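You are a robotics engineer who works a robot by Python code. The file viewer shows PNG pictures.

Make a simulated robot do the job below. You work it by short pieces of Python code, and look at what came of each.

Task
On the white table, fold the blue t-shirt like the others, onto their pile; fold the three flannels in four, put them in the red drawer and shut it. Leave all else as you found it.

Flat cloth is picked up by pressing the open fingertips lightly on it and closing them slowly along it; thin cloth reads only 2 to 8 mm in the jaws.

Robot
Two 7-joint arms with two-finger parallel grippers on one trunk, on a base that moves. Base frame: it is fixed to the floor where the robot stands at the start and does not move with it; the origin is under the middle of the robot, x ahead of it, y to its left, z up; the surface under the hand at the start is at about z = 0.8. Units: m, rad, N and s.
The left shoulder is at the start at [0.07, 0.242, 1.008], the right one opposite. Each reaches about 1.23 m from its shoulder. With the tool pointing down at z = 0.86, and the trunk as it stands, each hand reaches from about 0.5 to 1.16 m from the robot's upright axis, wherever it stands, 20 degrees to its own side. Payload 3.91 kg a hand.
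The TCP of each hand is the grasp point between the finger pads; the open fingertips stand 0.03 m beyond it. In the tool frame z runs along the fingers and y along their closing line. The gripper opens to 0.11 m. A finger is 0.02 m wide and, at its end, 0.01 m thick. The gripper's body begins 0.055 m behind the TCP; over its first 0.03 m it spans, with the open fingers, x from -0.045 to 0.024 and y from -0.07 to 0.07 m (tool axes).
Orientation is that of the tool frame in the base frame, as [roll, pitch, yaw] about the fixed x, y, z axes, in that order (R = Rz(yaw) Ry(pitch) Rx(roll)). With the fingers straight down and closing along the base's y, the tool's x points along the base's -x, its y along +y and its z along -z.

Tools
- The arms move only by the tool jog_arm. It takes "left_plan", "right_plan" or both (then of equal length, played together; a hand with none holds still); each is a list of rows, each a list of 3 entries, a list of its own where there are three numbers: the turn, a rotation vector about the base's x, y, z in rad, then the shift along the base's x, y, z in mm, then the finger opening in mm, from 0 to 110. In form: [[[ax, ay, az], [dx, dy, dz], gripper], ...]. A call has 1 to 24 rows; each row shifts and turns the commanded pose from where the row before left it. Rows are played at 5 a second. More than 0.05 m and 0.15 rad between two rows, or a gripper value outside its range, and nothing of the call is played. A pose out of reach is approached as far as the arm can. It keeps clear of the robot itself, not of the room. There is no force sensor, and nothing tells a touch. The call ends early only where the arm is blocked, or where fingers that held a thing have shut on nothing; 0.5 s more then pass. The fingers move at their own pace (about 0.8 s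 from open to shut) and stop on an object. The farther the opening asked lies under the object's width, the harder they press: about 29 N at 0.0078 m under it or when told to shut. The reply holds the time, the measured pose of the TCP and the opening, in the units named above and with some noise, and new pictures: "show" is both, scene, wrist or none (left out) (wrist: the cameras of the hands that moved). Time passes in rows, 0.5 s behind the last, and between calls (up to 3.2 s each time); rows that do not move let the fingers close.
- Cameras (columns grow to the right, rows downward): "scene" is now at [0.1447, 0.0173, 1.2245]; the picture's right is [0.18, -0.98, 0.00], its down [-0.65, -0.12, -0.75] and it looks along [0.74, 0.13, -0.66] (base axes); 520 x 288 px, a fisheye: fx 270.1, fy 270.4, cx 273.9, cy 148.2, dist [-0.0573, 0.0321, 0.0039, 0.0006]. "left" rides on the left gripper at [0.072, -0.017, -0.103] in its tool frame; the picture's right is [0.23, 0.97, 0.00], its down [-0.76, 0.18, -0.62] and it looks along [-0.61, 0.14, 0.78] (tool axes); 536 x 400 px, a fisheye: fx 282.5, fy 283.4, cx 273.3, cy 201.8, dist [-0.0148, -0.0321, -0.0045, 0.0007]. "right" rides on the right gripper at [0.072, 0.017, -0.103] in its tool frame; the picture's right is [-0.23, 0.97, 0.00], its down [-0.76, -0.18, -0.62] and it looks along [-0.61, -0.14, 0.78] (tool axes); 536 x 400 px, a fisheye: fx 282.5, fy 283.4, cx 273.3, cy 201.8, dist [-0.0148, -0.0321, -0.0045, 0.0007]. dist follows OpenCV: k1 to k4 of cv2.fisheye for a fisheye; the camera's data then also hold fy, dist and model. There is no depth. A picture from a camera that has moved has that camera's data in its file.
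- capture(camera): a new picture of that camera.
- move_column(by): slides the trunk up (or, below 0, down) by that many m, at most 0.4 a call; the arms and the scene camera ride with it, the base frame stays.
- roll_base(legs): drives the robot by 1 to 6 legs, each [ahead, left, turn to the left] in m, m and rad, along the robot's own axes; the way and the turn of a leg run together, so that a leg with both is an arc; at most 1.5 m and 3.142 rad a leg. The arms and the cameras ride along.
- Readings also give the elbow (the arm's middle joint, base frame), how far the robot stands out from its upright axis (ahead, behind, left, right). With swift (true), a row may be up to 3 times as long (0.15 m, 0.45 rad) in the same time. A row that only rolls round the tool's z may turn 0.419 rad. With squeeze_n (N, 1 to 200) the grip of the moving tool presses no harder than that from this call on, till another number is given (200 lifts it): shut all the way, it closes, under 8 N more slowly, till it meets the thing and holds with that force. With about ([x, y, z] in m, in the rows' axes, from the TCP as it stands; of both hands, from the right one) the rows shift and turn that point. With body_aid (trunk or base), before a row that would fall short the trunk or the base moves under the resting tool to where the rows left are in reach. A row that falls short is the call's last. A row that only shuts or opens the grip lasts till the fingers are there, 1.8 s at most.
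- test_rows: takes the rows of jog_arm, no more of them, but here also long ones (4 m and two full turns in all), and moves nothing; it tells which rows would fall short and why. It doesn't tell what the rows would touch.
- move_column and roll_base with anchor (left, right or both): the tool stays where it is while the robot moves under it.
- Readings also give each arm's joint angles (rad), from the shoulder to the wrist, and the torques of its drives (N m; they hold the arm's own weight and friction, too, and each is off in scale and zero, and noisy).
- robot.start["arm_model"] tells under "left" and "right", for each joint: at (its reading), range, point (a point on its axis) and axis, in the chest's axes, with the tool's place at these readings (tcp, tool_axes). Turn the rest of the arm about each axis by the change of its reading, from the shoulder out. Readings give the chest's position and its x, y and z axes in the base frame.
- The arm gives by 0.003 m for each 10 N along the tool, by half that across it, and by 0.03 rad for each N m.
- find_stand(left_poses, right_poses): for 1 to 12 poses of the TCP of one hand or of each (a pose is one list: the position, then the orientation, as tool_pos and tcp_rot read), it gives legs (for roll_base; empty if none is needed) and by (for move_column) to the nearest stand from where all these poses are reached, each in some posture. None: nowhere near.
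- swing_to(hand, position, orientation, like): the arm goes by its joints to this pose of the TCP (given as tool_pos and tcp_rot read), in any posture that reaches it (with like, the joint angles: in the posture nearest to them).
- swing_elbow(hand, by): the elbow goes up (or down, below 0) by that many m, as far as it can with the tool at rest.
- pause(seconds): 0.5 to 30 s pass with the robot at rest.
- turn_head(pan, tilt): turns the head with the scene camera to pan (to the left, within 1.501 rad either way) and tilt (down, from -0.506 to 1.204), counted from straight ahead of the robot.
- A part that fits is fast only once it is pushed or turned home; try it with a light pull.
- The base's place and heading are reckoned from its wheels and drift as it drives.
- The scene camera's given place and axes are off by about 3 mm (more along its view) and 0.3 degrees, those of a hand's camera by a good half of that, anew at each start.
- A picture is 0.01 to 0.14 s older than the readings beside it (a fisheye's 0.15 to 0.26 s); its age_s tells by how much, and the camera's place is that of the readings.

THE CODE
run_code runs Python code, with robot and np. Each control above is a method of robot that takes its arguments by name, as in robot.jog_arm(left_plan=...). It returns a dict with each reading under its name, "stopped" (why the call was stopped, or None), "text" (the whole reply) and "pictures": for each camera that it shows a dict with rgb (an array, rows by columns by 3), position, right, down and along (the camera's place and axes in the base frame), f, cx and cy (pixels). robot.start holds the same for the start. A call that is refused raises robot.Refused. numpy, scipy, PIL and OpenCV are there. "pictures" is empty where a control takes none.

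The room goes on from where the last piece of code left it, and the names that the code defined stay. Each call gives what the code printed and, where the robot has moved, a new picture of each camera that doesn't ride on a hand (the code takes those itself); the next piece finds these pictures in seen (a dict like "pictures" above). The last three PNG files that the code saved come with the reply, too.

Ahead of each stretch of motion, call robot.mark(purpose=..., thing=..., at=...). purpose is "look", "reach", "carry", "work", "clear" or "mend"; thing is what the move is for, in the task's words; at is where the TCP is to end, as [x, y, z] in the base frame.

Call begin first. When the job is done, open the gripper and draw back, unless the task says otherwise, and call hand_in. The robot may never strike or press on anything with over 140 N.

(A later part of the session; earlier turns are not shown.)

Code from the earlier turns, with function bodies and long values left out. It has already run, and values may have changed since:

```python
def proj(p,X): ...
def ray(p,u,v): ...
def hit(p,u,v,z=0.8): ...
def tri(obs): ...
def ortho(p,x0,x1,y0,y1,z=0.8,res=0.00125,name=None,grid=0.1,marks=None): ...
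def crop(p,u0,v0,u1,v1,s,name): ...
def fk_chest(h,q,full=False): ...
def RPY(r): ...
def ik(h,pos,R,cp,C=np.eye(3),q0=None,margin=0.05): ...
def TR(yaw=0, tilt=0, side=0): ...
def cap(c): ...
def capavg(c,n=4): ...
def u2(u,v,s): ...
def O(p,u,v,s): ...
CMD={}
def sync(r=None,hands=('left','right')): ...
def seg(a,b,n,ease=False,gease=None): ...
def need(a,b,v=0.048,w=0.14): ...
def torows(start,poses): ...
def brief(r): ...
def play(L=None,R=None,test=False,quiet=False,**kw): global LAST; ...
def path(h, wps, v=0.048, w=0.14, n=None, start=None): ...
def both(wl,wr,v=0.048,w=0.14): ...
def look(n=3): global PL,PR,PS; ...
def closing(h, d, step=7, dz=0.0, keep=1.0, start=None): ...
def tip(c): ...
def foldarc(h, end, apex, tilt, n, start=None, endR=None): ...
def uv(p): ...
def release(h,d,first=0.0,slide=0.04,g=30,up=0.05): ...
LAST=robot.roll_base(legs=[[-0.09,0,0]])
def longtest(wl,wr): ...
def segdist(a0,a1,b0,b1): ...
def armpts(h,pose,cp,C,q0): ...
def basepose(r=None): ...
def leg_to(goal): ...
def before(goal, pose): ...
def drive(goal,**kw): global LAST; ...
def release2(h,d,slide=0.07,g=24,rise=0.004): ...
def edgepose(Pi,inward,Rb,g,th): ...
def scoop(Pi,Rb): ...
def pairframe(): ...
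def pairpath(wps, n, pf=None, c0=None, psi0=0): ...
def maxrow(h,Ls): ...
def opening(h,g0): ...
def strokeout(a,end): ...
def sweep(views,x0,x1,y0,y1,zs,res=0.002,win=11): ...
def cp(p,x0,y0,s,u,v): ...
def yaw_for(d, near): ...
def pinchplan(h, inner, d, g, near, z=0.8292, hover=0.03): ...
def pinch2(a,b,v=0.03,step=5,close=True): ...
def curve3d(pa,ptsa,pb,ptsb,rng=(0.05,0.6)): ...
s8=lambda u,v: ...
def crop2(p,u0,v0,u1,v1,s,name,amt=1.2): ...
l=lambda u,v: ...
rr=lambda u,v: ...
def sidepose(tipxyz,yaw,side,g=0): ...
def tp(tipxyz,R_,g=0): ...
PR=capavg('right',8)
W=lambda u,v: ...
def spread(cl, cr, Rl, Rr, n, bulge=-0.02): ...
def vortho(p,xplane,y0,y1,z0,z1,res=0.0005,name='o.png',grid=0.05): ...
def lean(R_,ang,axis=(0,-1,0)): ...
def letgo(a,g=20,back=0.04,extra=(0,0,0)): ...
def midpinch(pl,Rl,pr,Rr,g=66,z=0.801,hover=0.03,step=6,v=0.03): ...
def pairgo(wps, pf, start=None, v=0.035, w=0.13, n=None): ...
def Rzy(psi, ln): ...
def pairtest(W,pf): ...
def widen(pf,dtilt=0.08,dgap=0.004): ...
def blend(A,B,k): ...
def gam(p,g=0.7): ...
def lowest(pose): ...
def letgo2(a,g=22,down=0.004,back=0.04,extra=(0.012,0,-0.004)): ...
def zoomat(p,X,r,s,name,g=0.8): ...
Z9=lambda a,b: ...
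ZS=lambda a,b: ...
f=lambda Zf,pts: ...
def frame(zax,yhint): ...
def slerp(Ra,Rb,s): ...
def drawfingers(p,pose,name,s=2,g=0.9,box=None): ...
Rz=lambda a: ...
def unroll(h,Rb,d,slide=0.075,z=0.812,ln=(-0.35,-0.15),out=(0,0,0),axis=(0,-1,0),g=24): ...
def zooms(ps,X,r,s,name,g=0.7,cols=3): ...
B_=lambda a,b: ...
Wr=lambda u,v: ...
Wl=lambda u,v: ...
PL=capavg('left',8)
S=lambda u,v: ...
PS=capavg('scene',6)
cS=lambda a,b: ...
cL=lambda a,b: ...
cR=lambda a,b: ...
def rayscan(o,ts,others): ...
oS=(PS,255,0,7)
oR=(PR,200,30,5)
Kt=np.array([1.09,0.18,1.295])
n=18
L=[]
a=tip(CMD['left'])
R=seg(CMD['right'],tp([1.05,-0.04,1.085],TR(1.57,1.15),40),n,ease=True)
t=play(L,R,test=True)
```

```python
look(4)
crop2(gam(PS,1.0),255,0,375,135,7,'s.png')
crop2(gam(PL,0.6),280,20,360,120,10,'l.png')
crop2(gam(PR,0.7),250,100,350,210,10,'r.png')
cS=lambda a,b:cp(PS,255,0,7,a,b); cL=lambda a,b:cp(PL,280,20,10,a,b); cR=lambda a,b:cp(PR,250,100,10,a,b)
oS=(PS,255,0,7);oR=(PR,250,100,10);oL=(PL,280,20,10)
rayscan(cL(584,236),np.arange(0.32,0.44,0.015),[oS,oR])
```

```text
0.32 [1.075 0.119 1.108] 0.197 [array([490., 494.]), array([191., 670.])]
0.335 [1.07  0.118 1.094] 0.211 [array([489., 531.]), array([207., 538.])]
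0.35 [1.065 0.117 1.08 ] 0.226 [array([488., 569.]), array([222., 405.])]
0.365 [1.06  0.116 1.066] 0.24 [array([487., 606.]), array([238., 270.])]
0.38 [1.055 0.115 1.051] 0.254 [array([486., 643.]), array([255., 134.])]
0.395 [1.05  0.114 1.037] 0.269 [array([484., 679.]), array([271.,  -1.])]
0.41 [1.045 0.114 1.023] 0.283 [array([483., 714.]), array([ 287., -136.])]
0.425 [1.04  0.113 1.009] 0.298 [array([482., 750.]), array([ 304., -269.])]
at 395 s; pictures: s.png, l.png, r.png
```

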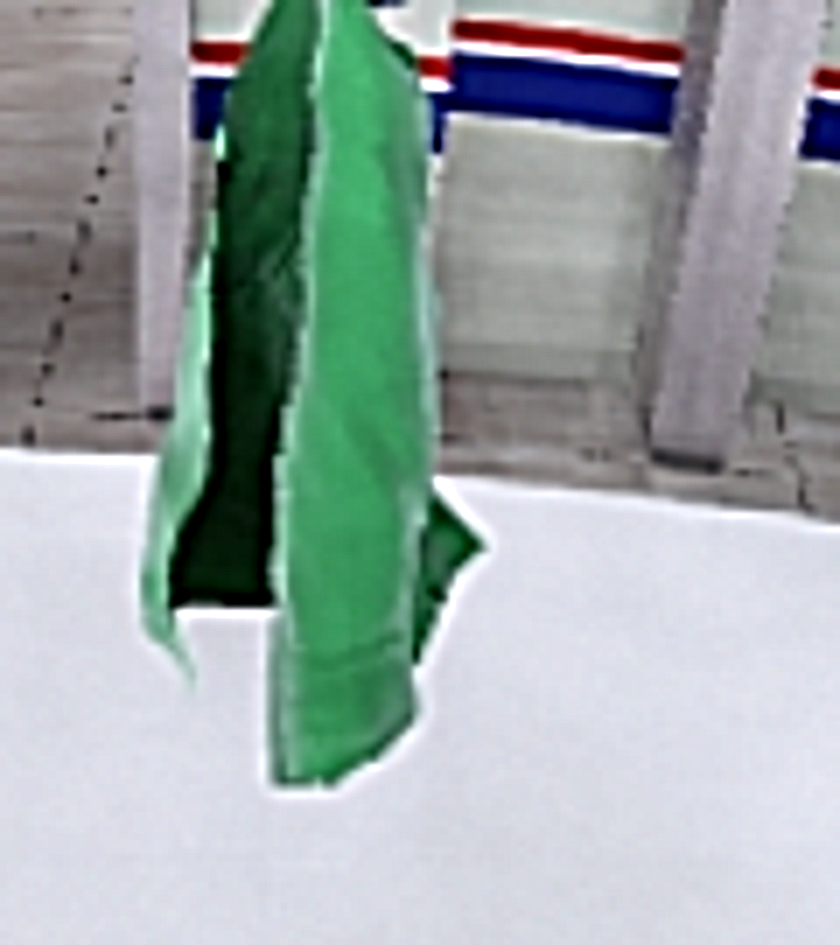

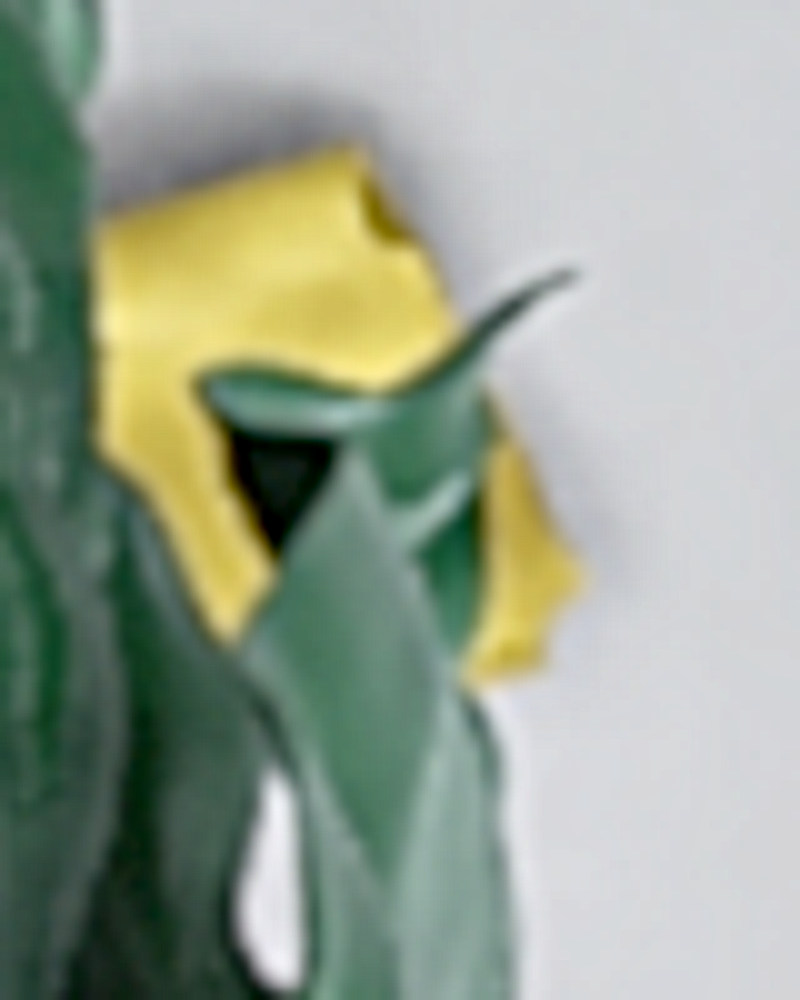

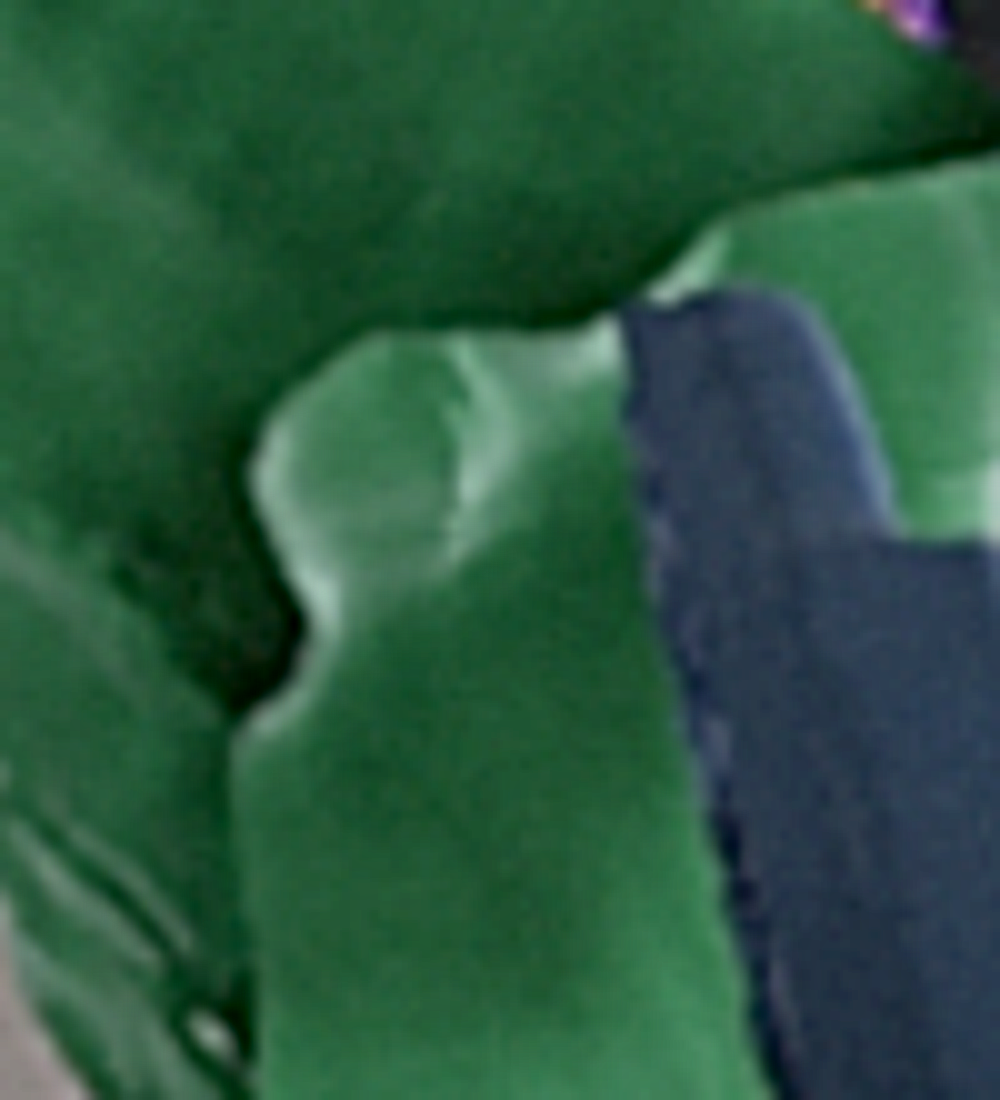

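```python
for pt in [(578,272),(480,330),(380,400),(200,380),(350,440),(470,490),(240,650)]:
    print(pt); rayscan(cL(*pt),np.arange(0.31,0.42,0.015),[oS,oR])
for nm,obs in [('diag',[cS(487,545),cp(PR,180,10,5,70,308)]),('low',[cS(415,660),cp(PR,180,10,5,180,128)]),('bulge',[cS(330,785),cp(PR,180,10,5,888,528)])]:
    X,e=tri(obs); print(nm,X.round(3),e,np.linalg.norm(X-Kt).round(3))
```

```text
(578, 272)
0.31 [1.074 0.122 1.119] 0.187 [array([486., 470.]), array([215., 757.])]
0.325 [1.069 0.121 1.104] 0.201 [array([485., 509.]), array([233., 628.])]
0.34 [1.064 0.12  1.09 ] 0.215 [array([484., 547.]), array([250., 496.])]
0.355 [1.059 0.119 1.076] 0.229 [array([483., 585.]), array([268., 363.])]
0.37 [1.054 0.118 1.062] 0.244 [array([482., 622.]), array([286., 229.])]
0.385 [1.049 0.117 1.048] 0.258 [array([480., 659.]), array([304.,  94.])]
0.4 [1.044 0.117 1.034] 0.272 [array([479., 695.]), array([322., -40.])]
0.415 [1.039 0.116 1.02 ] 0.287 [array([478., 731.]), array([ 340., -173.])]
(480, 330)
0.31 [1.071 0.134 1.119] 0.183 [array([455., 471.]), array([255., 741.])]
0.325 [1.066 0.133 1.105] 0.197 [array([452., 510.]), array([274., 616.])]
0.34 [1.061 0.133 1.091] 0.211 [array([450., 549.]), array([293., 489.])]
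0.355 [1.055 0.133 1.077] 0.226 [array([448., 587.]), array([312., 361.])]
0.37 [1.05  0.133 1.063] 0.24 [array([445., 624.]), array([331., 232.])]
0.385 [1.045 0.132 1.049] 0.255 [array([443., 662.]), array([351., 104.])]
0.4 [1.04  0.132 1.035] 0.269 [array([440., 698.]), array([370., -24.])]
0.415 [1.034 0.132 1.021] 0.284 [array([437., 734.]), array([ 389., -150.])]
(380, 400)
0.31 [1.067 0.146 1.121] 0.179 [array([421., 472.]), array([301., 731.])]
0.325 [1.061 0.147 1.107] 0.193 [array([418., 511.]), array([321., 610.])]
0.34 [1.056 0.147 1.093] 0.207 [array([414., 550.]), array([342., 488.])]
0.355 [1.05  0.147 1.079] 0.222 [array([410., 588.]), array([363., 365.])]
0.37 [1.045 0.148 1.065] 0.236 [array([406., 626.]), array([383., 242.])]
0.385 [1.04  0.148 1.051] 0.251 [array([402., 664.]), array([404., 120.])]
0.4 [1.034 0.148 1.037] 0.266 [array([399., 701.]), array([424.,  -1.])]
0.415 [1.029 0.149 1.023] 0.28 [array([395., 737.]), array([ 444., -120.])]
(200, 380)
0.31 [1.074 0.164 1.119] 0.177 [array([372., 461.]), array([249., 707.])]
0.325 [1.069 0.165 1.105] 0.192 [array([367., 500.]), array([266., 591.])]
0.34 [1.064 0.166 1.091] 0.206 [array([361., 538.]), array([283., 474.])]
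0.355 [1.059 0.167 1.077] 0.221 [array([355., 575.]), array([300., 358.])]
0.37 [1.054 0.169 1.063] 0.235 [array([350., 612.]), array([317., 242.])]
0.385 [1.049 0.17  1.049] 0.25 [array([344., 649.]), array([334., 127.])]
0.4 [1.044 0.171 1.035] 0.264 [array([338., 685.]), array([350.,  14.])]
0.415 [1.039 0.172 1.021] 0.279 [array([333., 721.]), array([366., -97.])]
(350, 440)
0.31 [1.064 0.151 1.122] 0.177 [array([410., 473.]), array([330., 732.])]
0.325 [1.058 0.151 1.108] 0.191 [array([406., 512.]), array([351., 612.])]
0.34 [1.053 0.152 1.095] 0.206 [array([401., 551.]), array([373., 491.])]
0.355 [1.047 0.152 1.081] 0.22 [array([397., 590.]), array([395., 371.])]
0.37 [1.041 0.153 1.067] 0.235 [array([393., 628.]), array([417., 250.])]
0.385 [1.036 0.154 1.053] 0.25 [array([388., 666.]), array([439., 130.])]
0.4 [1.03  0.154 1.039] 0.264 [array([384., 703.]), array([460.,  11.])]
0.415 [1.025 0.155 1.025] 0.279 [array([380., 740.]), array([ 481., -106.])]
(470, 490)
0.31 [1.056 0.14  1.126] 0.177 [array([441., 480.]), array([397., 758.])]
0.325 [1.05  0.14  1.112] 0.192 [array([438., 521.]), array([424., 636.])]
0.34 [1.044 0.14  1.098] 0.206 [array([435., 560.]), array([450., 513.])]
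0.355 [1.038 0.14  1.084] 0.221 [array([432., 600.]), array([477., 388.])]
0.37 [1.032 0.14  1.071] 0.235 [array([429., 639.]), array([503., 264.])]
0.385 [1.026 0.141 1.057] 0.25 [array([426., 678.]), array([529., 140.])]
0.4 [1.02  0.141 1.043] 0.265 [array([422., 716.]), array([555.,  17.])]
0.415 [1.014 0.141 1.029] 0.279 [array([419., 754.]), array([ 581., -105.])]
(240, 650)
0.31 [1.047 0.169 1.131] 0.17 [array([362., 476.]), array([477., 750.])]
0.325 [1.041 0.171 1.118] 0.184 [array([355., 517.]), array([506., 638.])]
0.34 [1.034 0.172 1.104] 0.199 [array([349., 557.]), array([534., 525.])]
0.355 [1.028 0.174 1.091] 0.214 [array([343., 597.]), array([562., 413.])]
0.37 [1.021 0.175 1.077] 0.228 [array([336., 637.]), array([589., 301.])]
0.385 [1.015 0.177 1.064] 0.243 [array([330., 677.]), array([617., 190.])]
0.4 [1.009 0.178 1.05 ] 0.258 [array([323., 716.]), array([643.,  81.])]
0.415 [1.002 0.18  1.037] 0.273 [array([317., 755.]), array([669., -26.])]
diag [1.144 0.102 1.003] [array([-0. ,  7.6]), array([-8.1, 19.4])] 0.307
low [1.118 0.128 0.957] [array([0.9, 7.4]), array([-8.4, 16.8])] 0.343
bulge [0.954 0.177 1.069] [array([-0. , -0.3]), array([ 0.2, -0.4])] 0.264
at 395 s; pictures: none, as the robot has not moved
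```

```python
A,e=tri([cL(578,272),cS(487,545),cR(250,480)]); print(A.round(4),e)
print('side'); s_=curve3d(PR,[cR(*p)[1:] for p in [(280,545),(320,620),(300,690),(240,740)]],PL,[cL(*p)[1:] for p in [(578,272),(480,330),(380,395),(260,365),(200,380)]],rng=(0.2,0.45))
print('bottom'); b_=curve3d(PR,[cR(*p)[1:] for p in [(270,420),(320,375),(380,335),(460,335),(600,320)]],PS,[cS(*p)[1:] for p in [(487,545),(450,590),(415,660)]],rng=(0.2,0.45))
Ra=TR(1.9,1.45)
goal=tp([1.056,0.143,1.091],Ra,36)
drawfingers(PL,goal,'l.png',s=8,g=0.6,box=(270,10,370,130))
drawfingers(PS,goal,'s.png',s=8,g=0.9,box=(270,40,370,130))
drawfingers(PR,goal,'r.png',s=6,g=0.7,box=(220,90,360,220))
```

```text
[1.0643 0.1193 1.0897] [array([ 0.4, -0.3]), array([-0.3,  0.4]), array([-0.2,  1.1])]
side
[1.066 0.157 1.099] 0.04
[1.062 0.147 1.108] 0.62
[1.066 0.145 1.116] 0.05
[1.072 0.129 1.118] 0.02
bottom
[1.061 0.125 1.083] 0.07
[1.055 0.13  1.079] 0.02
[1.047 0.134 1.076] 0.06
[1.038 0.137 1.078] 0.07
[1.022 0.142 1.079] 0.09
at 395 s; pictures: l.png, s.png, r.png
```

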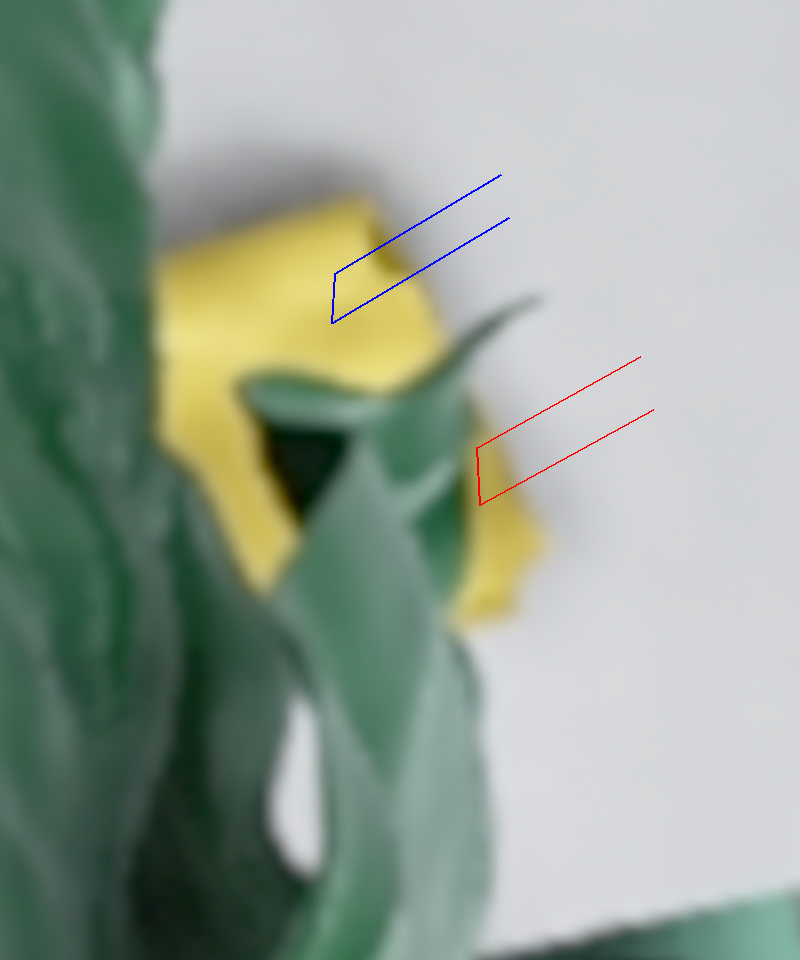

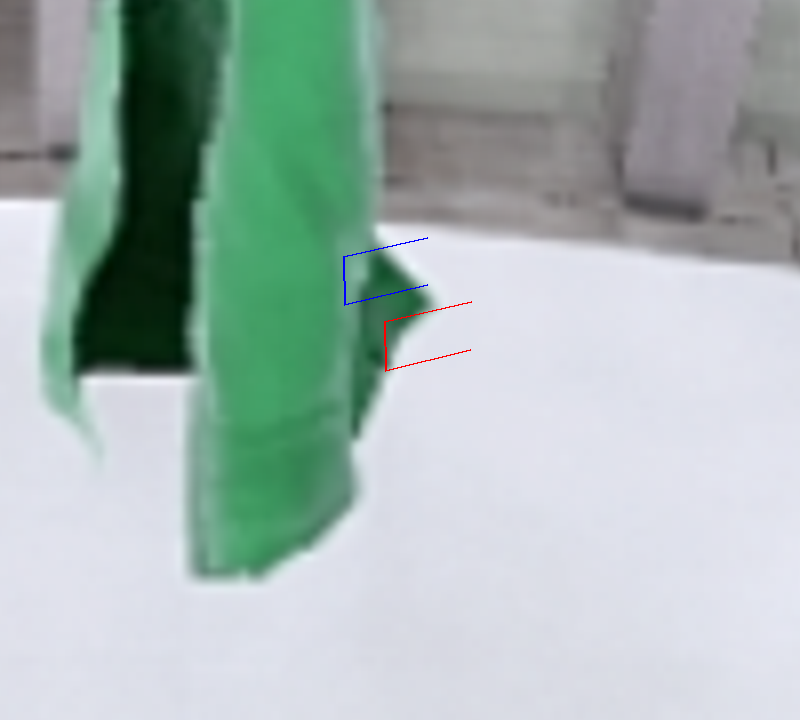

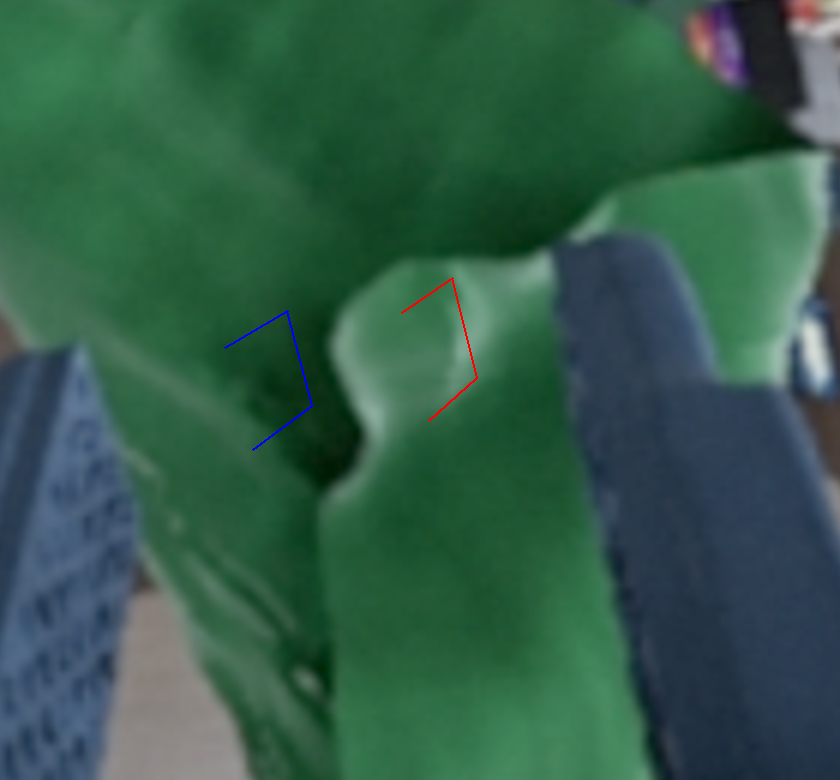

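```python
Ra=TR(2.15,1.42)
goal=tp([1.048,0.141,1.089],Ra,32)
zax=Ra[:,2]
pre=[goal[0]-zax*0.055,Ra,34]
R=path('right',[pre,goal],v=0.035,w=0.12)
print(len(R),maxrow('right',R))
t=play(R=R,test=True)
drawfingers(PL,goal,'l.png',s=8,g=0.6,box=(270,10,370,130))
drawfingers(PR,goal,'r.png',s=6,g=0.7,box=(220,90,360,220))
for p in R: print(tip(p).round(3),p[2])
```

```text
8 (np.float64(26.8), np.float64(0.114))
every row is in reach
[ 1.054 -0.021  1.087] 39.16814236111111
[1.058 0.001 1.089] 38.21597222222222
[1.063 0.025 1.091] 37.18359375
[1.068 0.049 1.093] 36.111111111111114
[1.073 0.073 1.095] 35.03862847222222
[1.074 0.096 1.096] 34.00625
[1.062 0.12  1.093] 32.93583984375
[1.048 0.141 1.089] 32.0
at 395 s; pictures: scene, l.png, r.png
```

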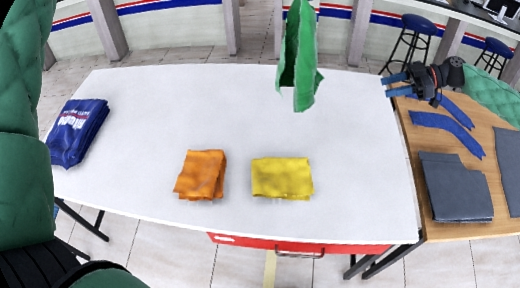

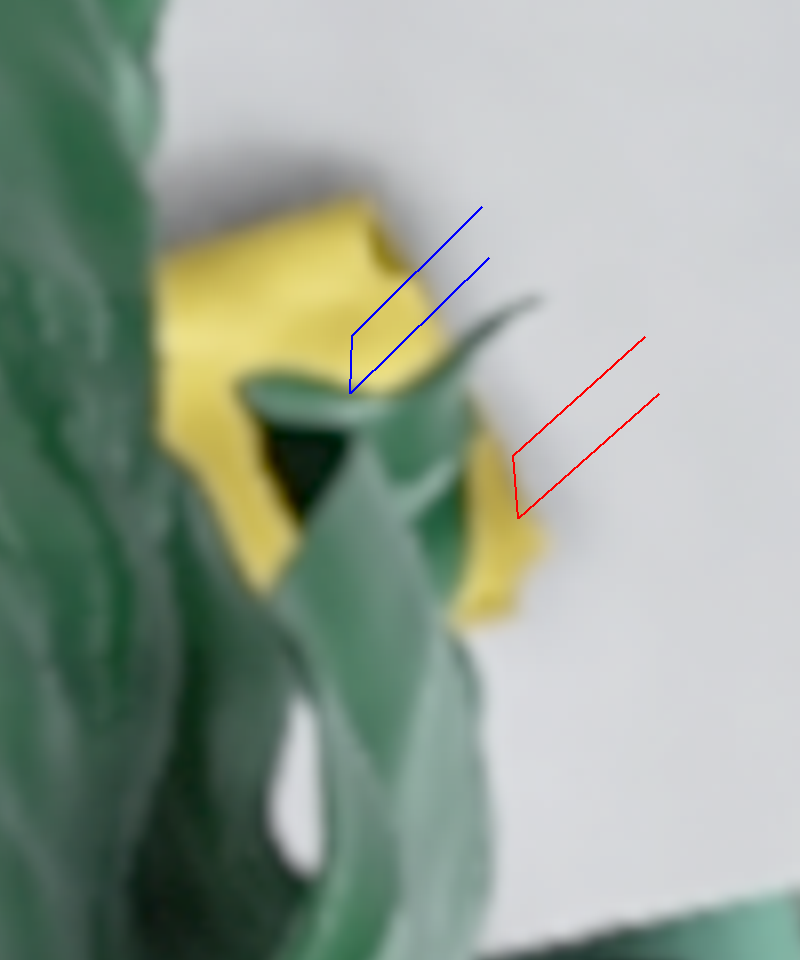

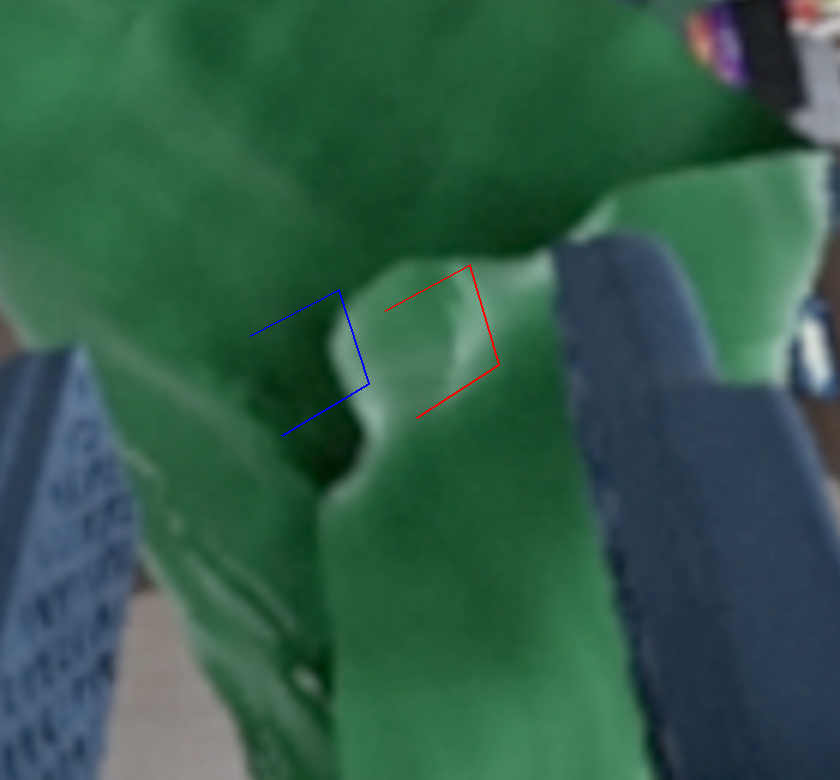

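```python
goal=tp([1.049,0.142,1.089],Ra,32)
pre=[goal[0]-zax*0.055,Ra,34]
R=path('right',[pre,goal],v=0.03,w=0.11)
robot.mark(purpose='reach',thing='second corner of the green flannel',at=list(map(float,goal[0])))
play(R=R)
look(2)
zoomat(PL,tip(CMD['right']),60,7,'l.png',0.6); zoomat(PR,tip(CMD['right']),110,4,'r.png',0.7); zoomat(PS,tip(CMD['right']),45,8,'s.png')
```

```text
left [1.0946, 0.1767, 1.3229] err mm [-0.3  0.1 -1.5] rad [-0.003  0.001  0.003] grip 0.0018 q [2.136, 0.375, -1.929, 1.642, -0.953, 1.585, 0.555] tau [44.45, 1.59, 17.48, -6.77, 0.63, -0.09, -0.03] elb [0.885, 0.603, 1.573]
right [1.0641, 0.1164, 1.0941] err mm [-1.1 -0.8  0.6] rad [ 0.003 -0.001  0.005] grip 0.0312 q [1.03, 0.716, -1.134, 1.663, 2.567, -1.365, -1.452] tau [49.77, 8.68, 17.36, 8.34, 1.12, -0.17, -0.12] elb [0.786, -0.374, 1.1]
t 398.0 stopped None chest [0.3726, 0.21, 1.3069]
l.png 263 2 7
r.png 162 45 4
s.png 271 36 8
at 399 s; pictures: scene, l.png, r.png, s.png
```

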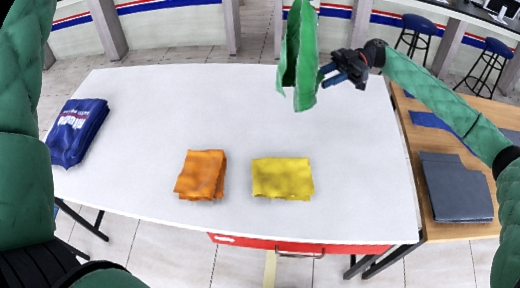

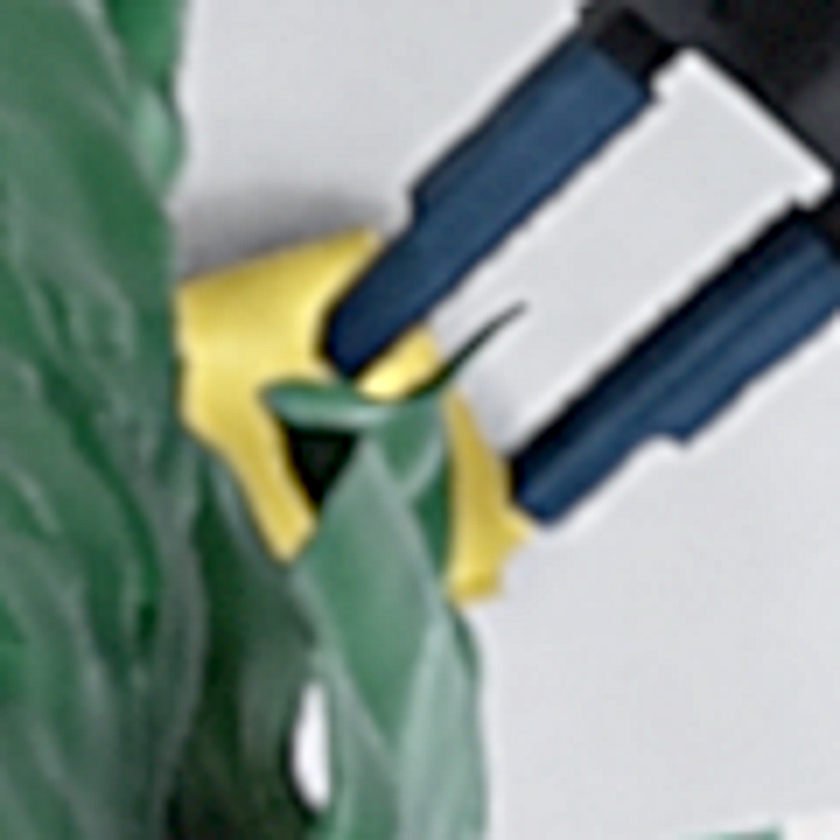

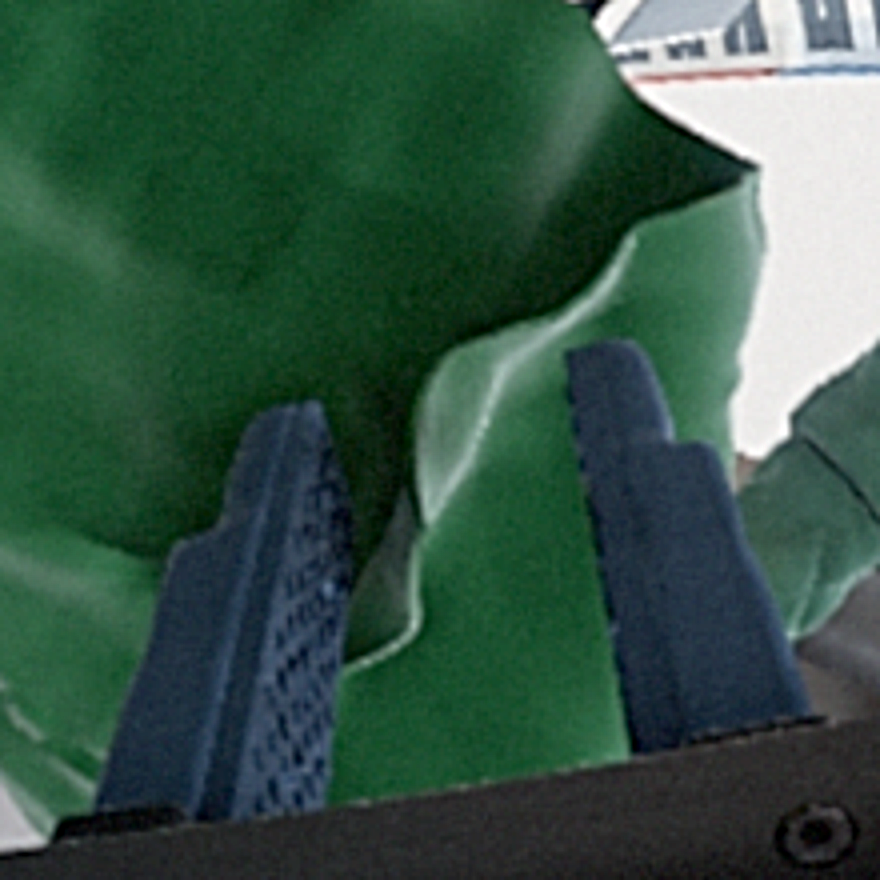

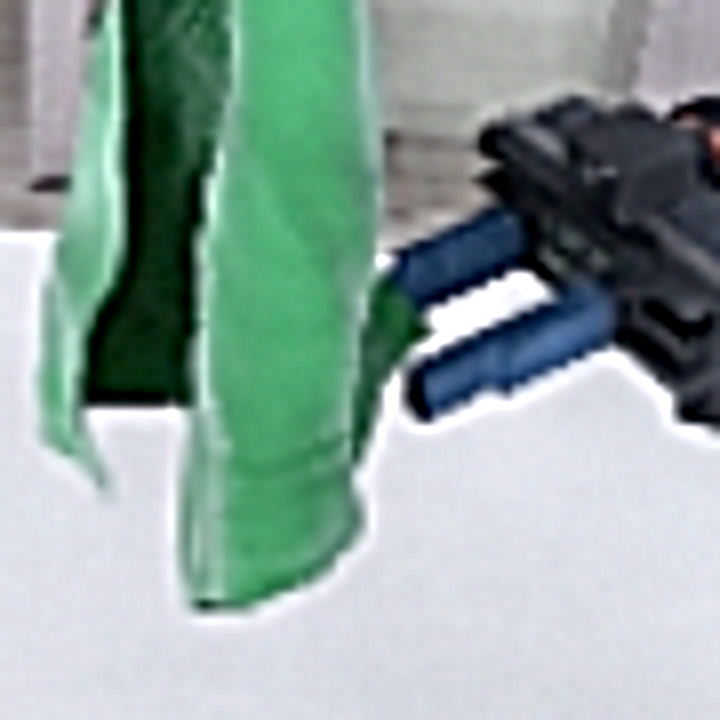

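```python
a=CMD['right']
Rc=[[a[0]+a[1][:,2]*d,a[1],g] for d,g in zip([0.0015,0.003,0.0035,0.004,0.0045],[22,12,0,0,0])]
robot.mark(purpose='reach',thing='second corner of the green flannel',at=list(map(float,a[0])))
play(R=Rc)
RlG=TR(-3*np.pi/2-0.03,-0.65); RrG=TR(np.pi/2-0.03,0.55)
L,R=spread([0.963,0.08,1.24],[0.957,-0.115,1.24],RlG,RrG,15)
print(maxrow('left',L),maxrow('right',R))
t=play(L,R,test=True)
if 'every row' in t['text'] and LAST['right_gripper_width']>0.0012:
    robot.mark(purpose='work',thing='green flannel: spread it',at=list(map(float,L[-1][0])))
    play(L,R)
```

```text
left [1.0948, 0.1768, 1.3227] err mm [-0.1  0.2 -1.7] rad [-0.003  0.001  0.003] grip 0.0018 q [2.136, 0.375, -1.929, 1.642, -0.953, 1.585, 0.555] tau [44.24, 1.87, 17.55, -6.44, 0.68, -0.06, -0.08] elb [0.885, 0.603, 1.573]
right [1.0619, 0.1198, 1.0929] err mm [-0.9 -1.1  0.1] rad [-0.002  0.001  0.005] grip 0.0018 q [1.028, 0.712, -1.134, 1.669, 2.562, -1.361, -1.443] tau [51.19, 8.8, 17.13, 8.36, 1.17, -0.09, -0.27] elb [0.786, -0.373, 1.099]
t 400.4 stopped None chest [0.3727, 0.2101, 1.3069]
(np.float64(12.9), np.float64(0.098)) (np.float64(24.9), np.float64(0.081))
every row is in reach
left [0.9626, 0.0982, 1.2627] err mm [-0.9  0.1 -1.2] rad [ 0.002  0.001 -0.002] grip 0.0018 q [1.855, 0.604, -1.655, 2.108, -1.274, 0.873, -0.103] tau [39.68, -0.99, 18.24, -2.76, 0.52, -0.87, 0.22] elb [0.895, 0.714, 1.436]
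right [0.9548, -0.1323, 1.2657] err mm [-1.7 -1.6  0.1] rad [0.003 0.001 0.005] grip 0.0018 q [1.424, 1.297, -1.138, 2.129, 2.053, -1.419, -0.717] tau [31.94, 4.56, 15.83, -1.25, 0.66, 0.24, -0.21] elb [0.582, -0.549, 1.298]
t 404.2 stopped None chest [0.3695, 0.2088, 1.3075]
at 404 s; pictures: scene
```

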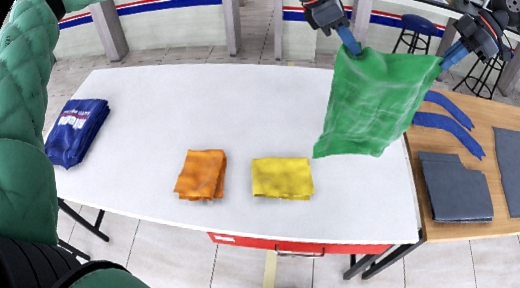

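```python
look(3)
vortho(PS,0.96,-0.3,0.25,0.8,1.35,res=0.0006,name='s.png')
```

```text
at 406 s; pictures: l.png, r.png, s.png
```

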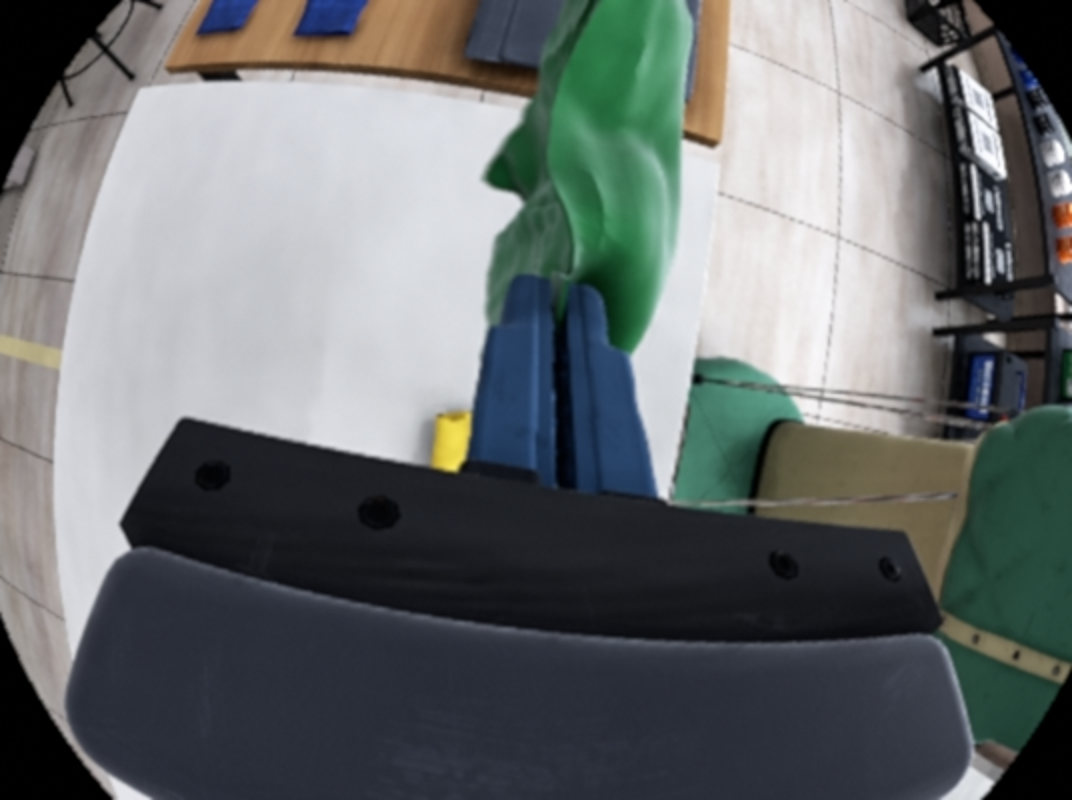

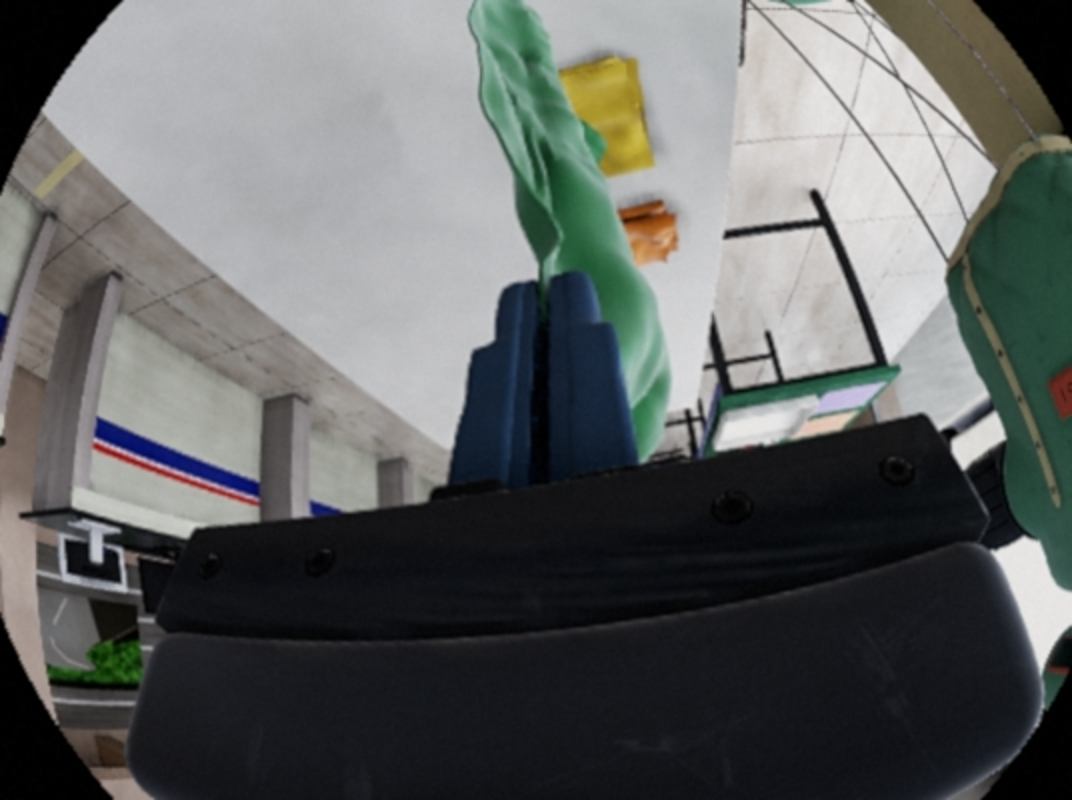

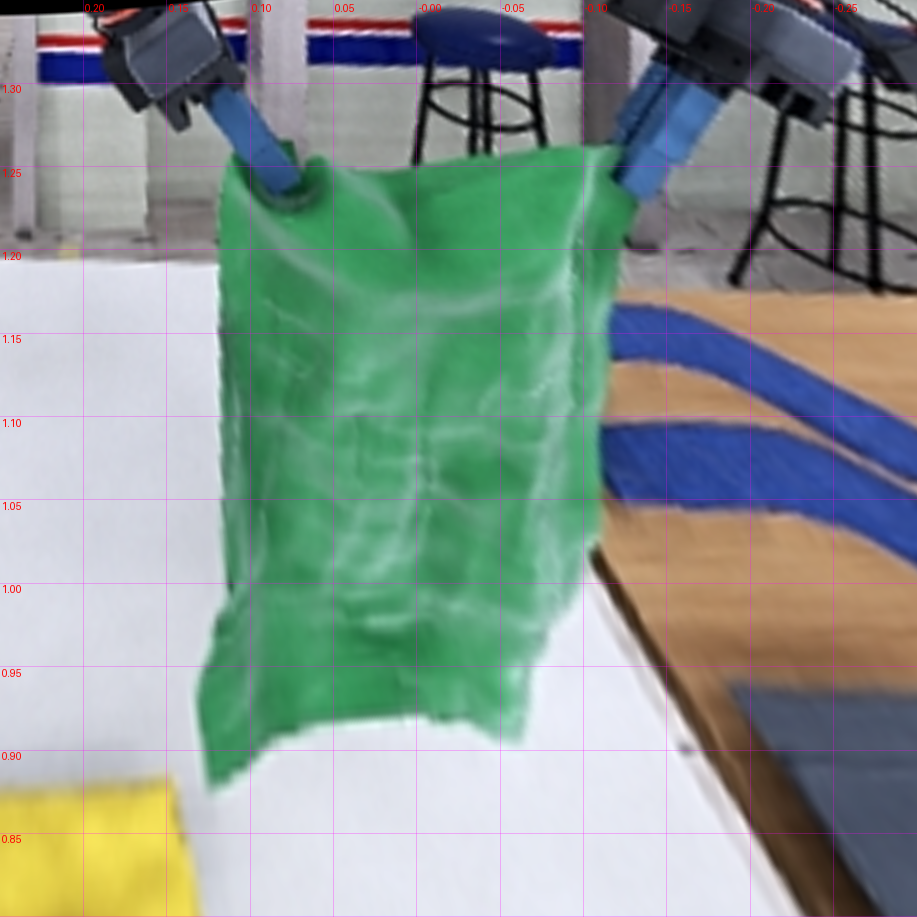

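```python
RlG=TR(-3*np.pi/2-0.03,-0.8); RrG=TR(np.pi/2-0.03,0.55)
def Wp(x,z,ln,yc=-0.043,w=0.214):
    sk=-0.034*(x-1.0)
    return tp([x+0.0035,yc+sk+w/2,z],lean(RlG,ln),0),tp([x-0.0035,yc+sk-w/2,z],lean(RrG,ln),0)
W=[Wp(0.915,1.185,0),Wp(1.04,1.105,-0.12),Wp(1.17,0.99,-0.3),Wp(1.29,0.875,-0.5)]
L,R=both([w[0] for w in W],[w[1] for w in W],v=0.034)
print(len(L),maxrow('left',L),maxrow('right',R),lowest(L[-1]),lowest(R[-1]))
t=play(L,R,test=True)
if 'every row' in t['text']:
    robot.mark(purpose='work',thing='green flannel: lay it flat',at=list(map(float,R[-1][0])))
    play(L,R)
    look(3)
    ortho(PS,0.75,1.45,-0.3,0.4,res=0.0007,name='s.png',grid=0.05)
```

```text
20 (np.float64(31.7), np.float64(0.052)) (np.float64(32.1), np.float64(0.035)) (np.float64(0.8638), np.float64(0.8638)) (np.float64(0.895), np.float64(0.8657))
every row is in reach
left [1.3028, 0.0764, 0.8915] err mm [-1.3  0.7 -1.5] rad [-0.001 -0.003  0.   ] grip 0.0018 q [1.253, 0.157, -1.527, 0.761, -0.829, 1.265, -1.009] tau [54.63, 1.51, 13.17, 5.46, 1.48, -0.23, 0.18] elb [0.952, 0.483, 1.14]
right [1.2965, -0.1763, 0.899] err mm [-1.8 -0.8  1.3] rad [-0.001  0.003  0.002] grip 0.0018 q [1.246, 0.541, -1.379, 0.705, 1.983, -1.742, -1.288] tau [61.99, 6.14, 11.44, 5.15, 0.64, -0.43, -0.18] elb [0.871, -0.296, 1.161]
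t 410.3 stopped None chest [0.3744, 0.2091, 1.3068]
at 411 s; pictures: scene, l.png, r.png, s.png
```

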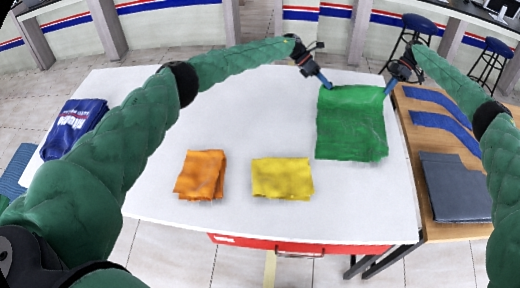

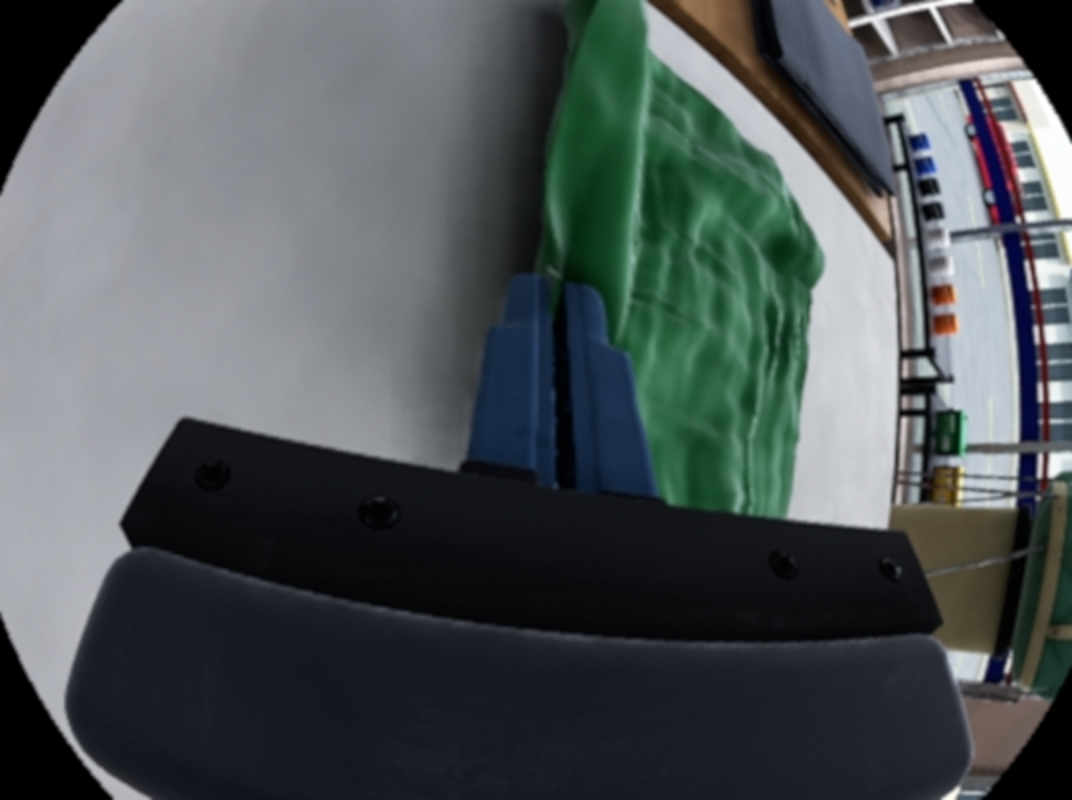

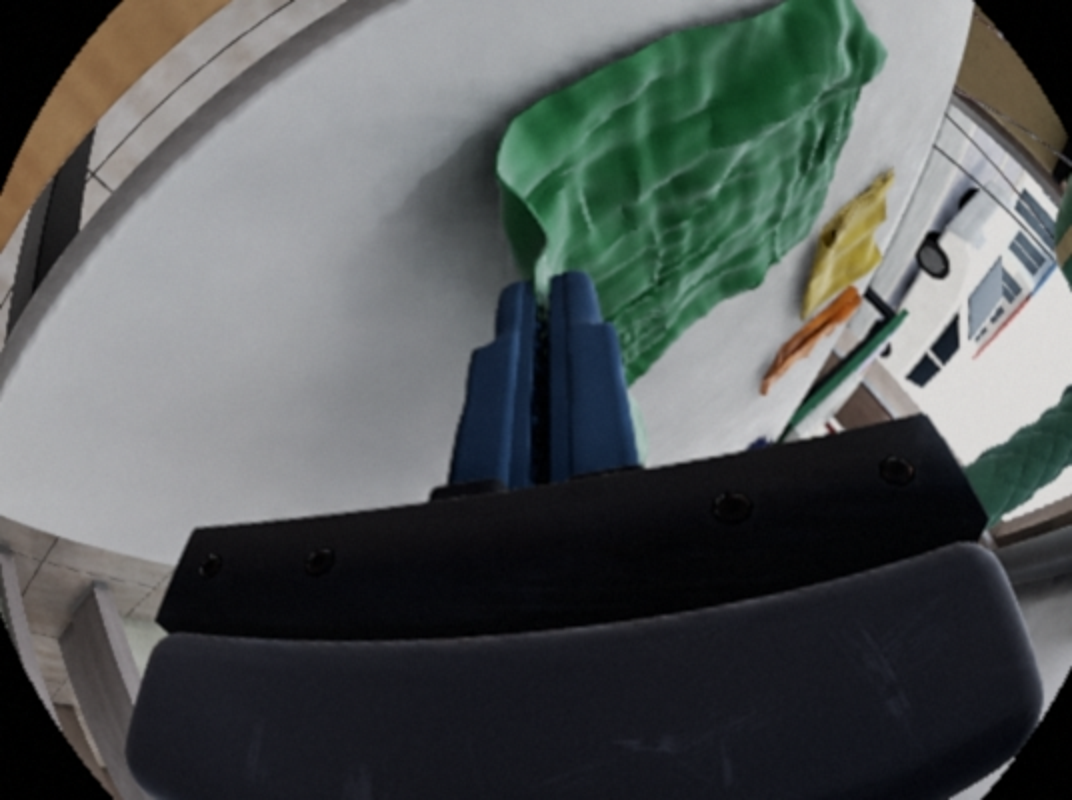

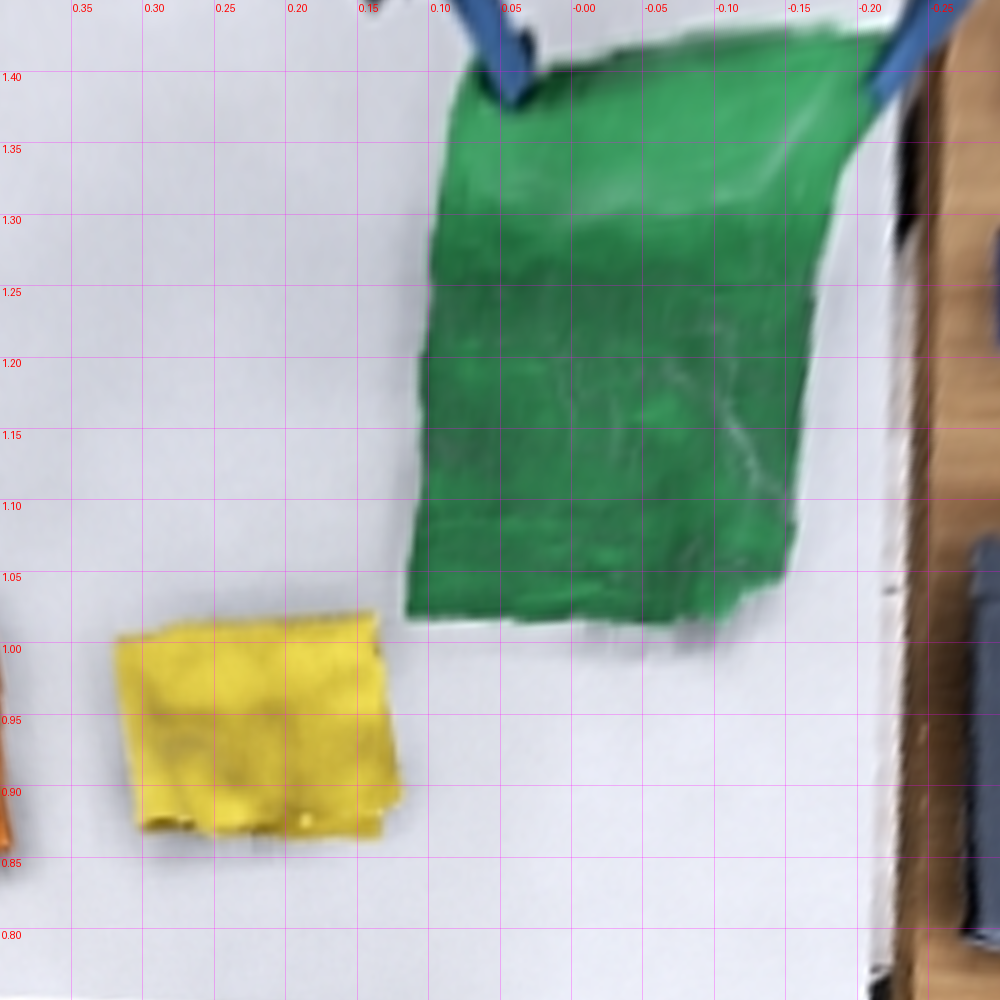

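```python
PS=capavg('scene',6)
zoomat(PS,[1.03,-0.1,0.8],36,12,'s.png',0.8); zoomat(PL,[1.03,-0.1,0.8],60,7,'l.png',0.7); zoomat(PR,[1.03,-0.1,0.8],60,7,'r.png',0.7)
```

```text
s.png 339 122 12
l.png 333 58 7
r.png 360 0 7
at 411 s; pictures: s.png, l.png, r.png
```

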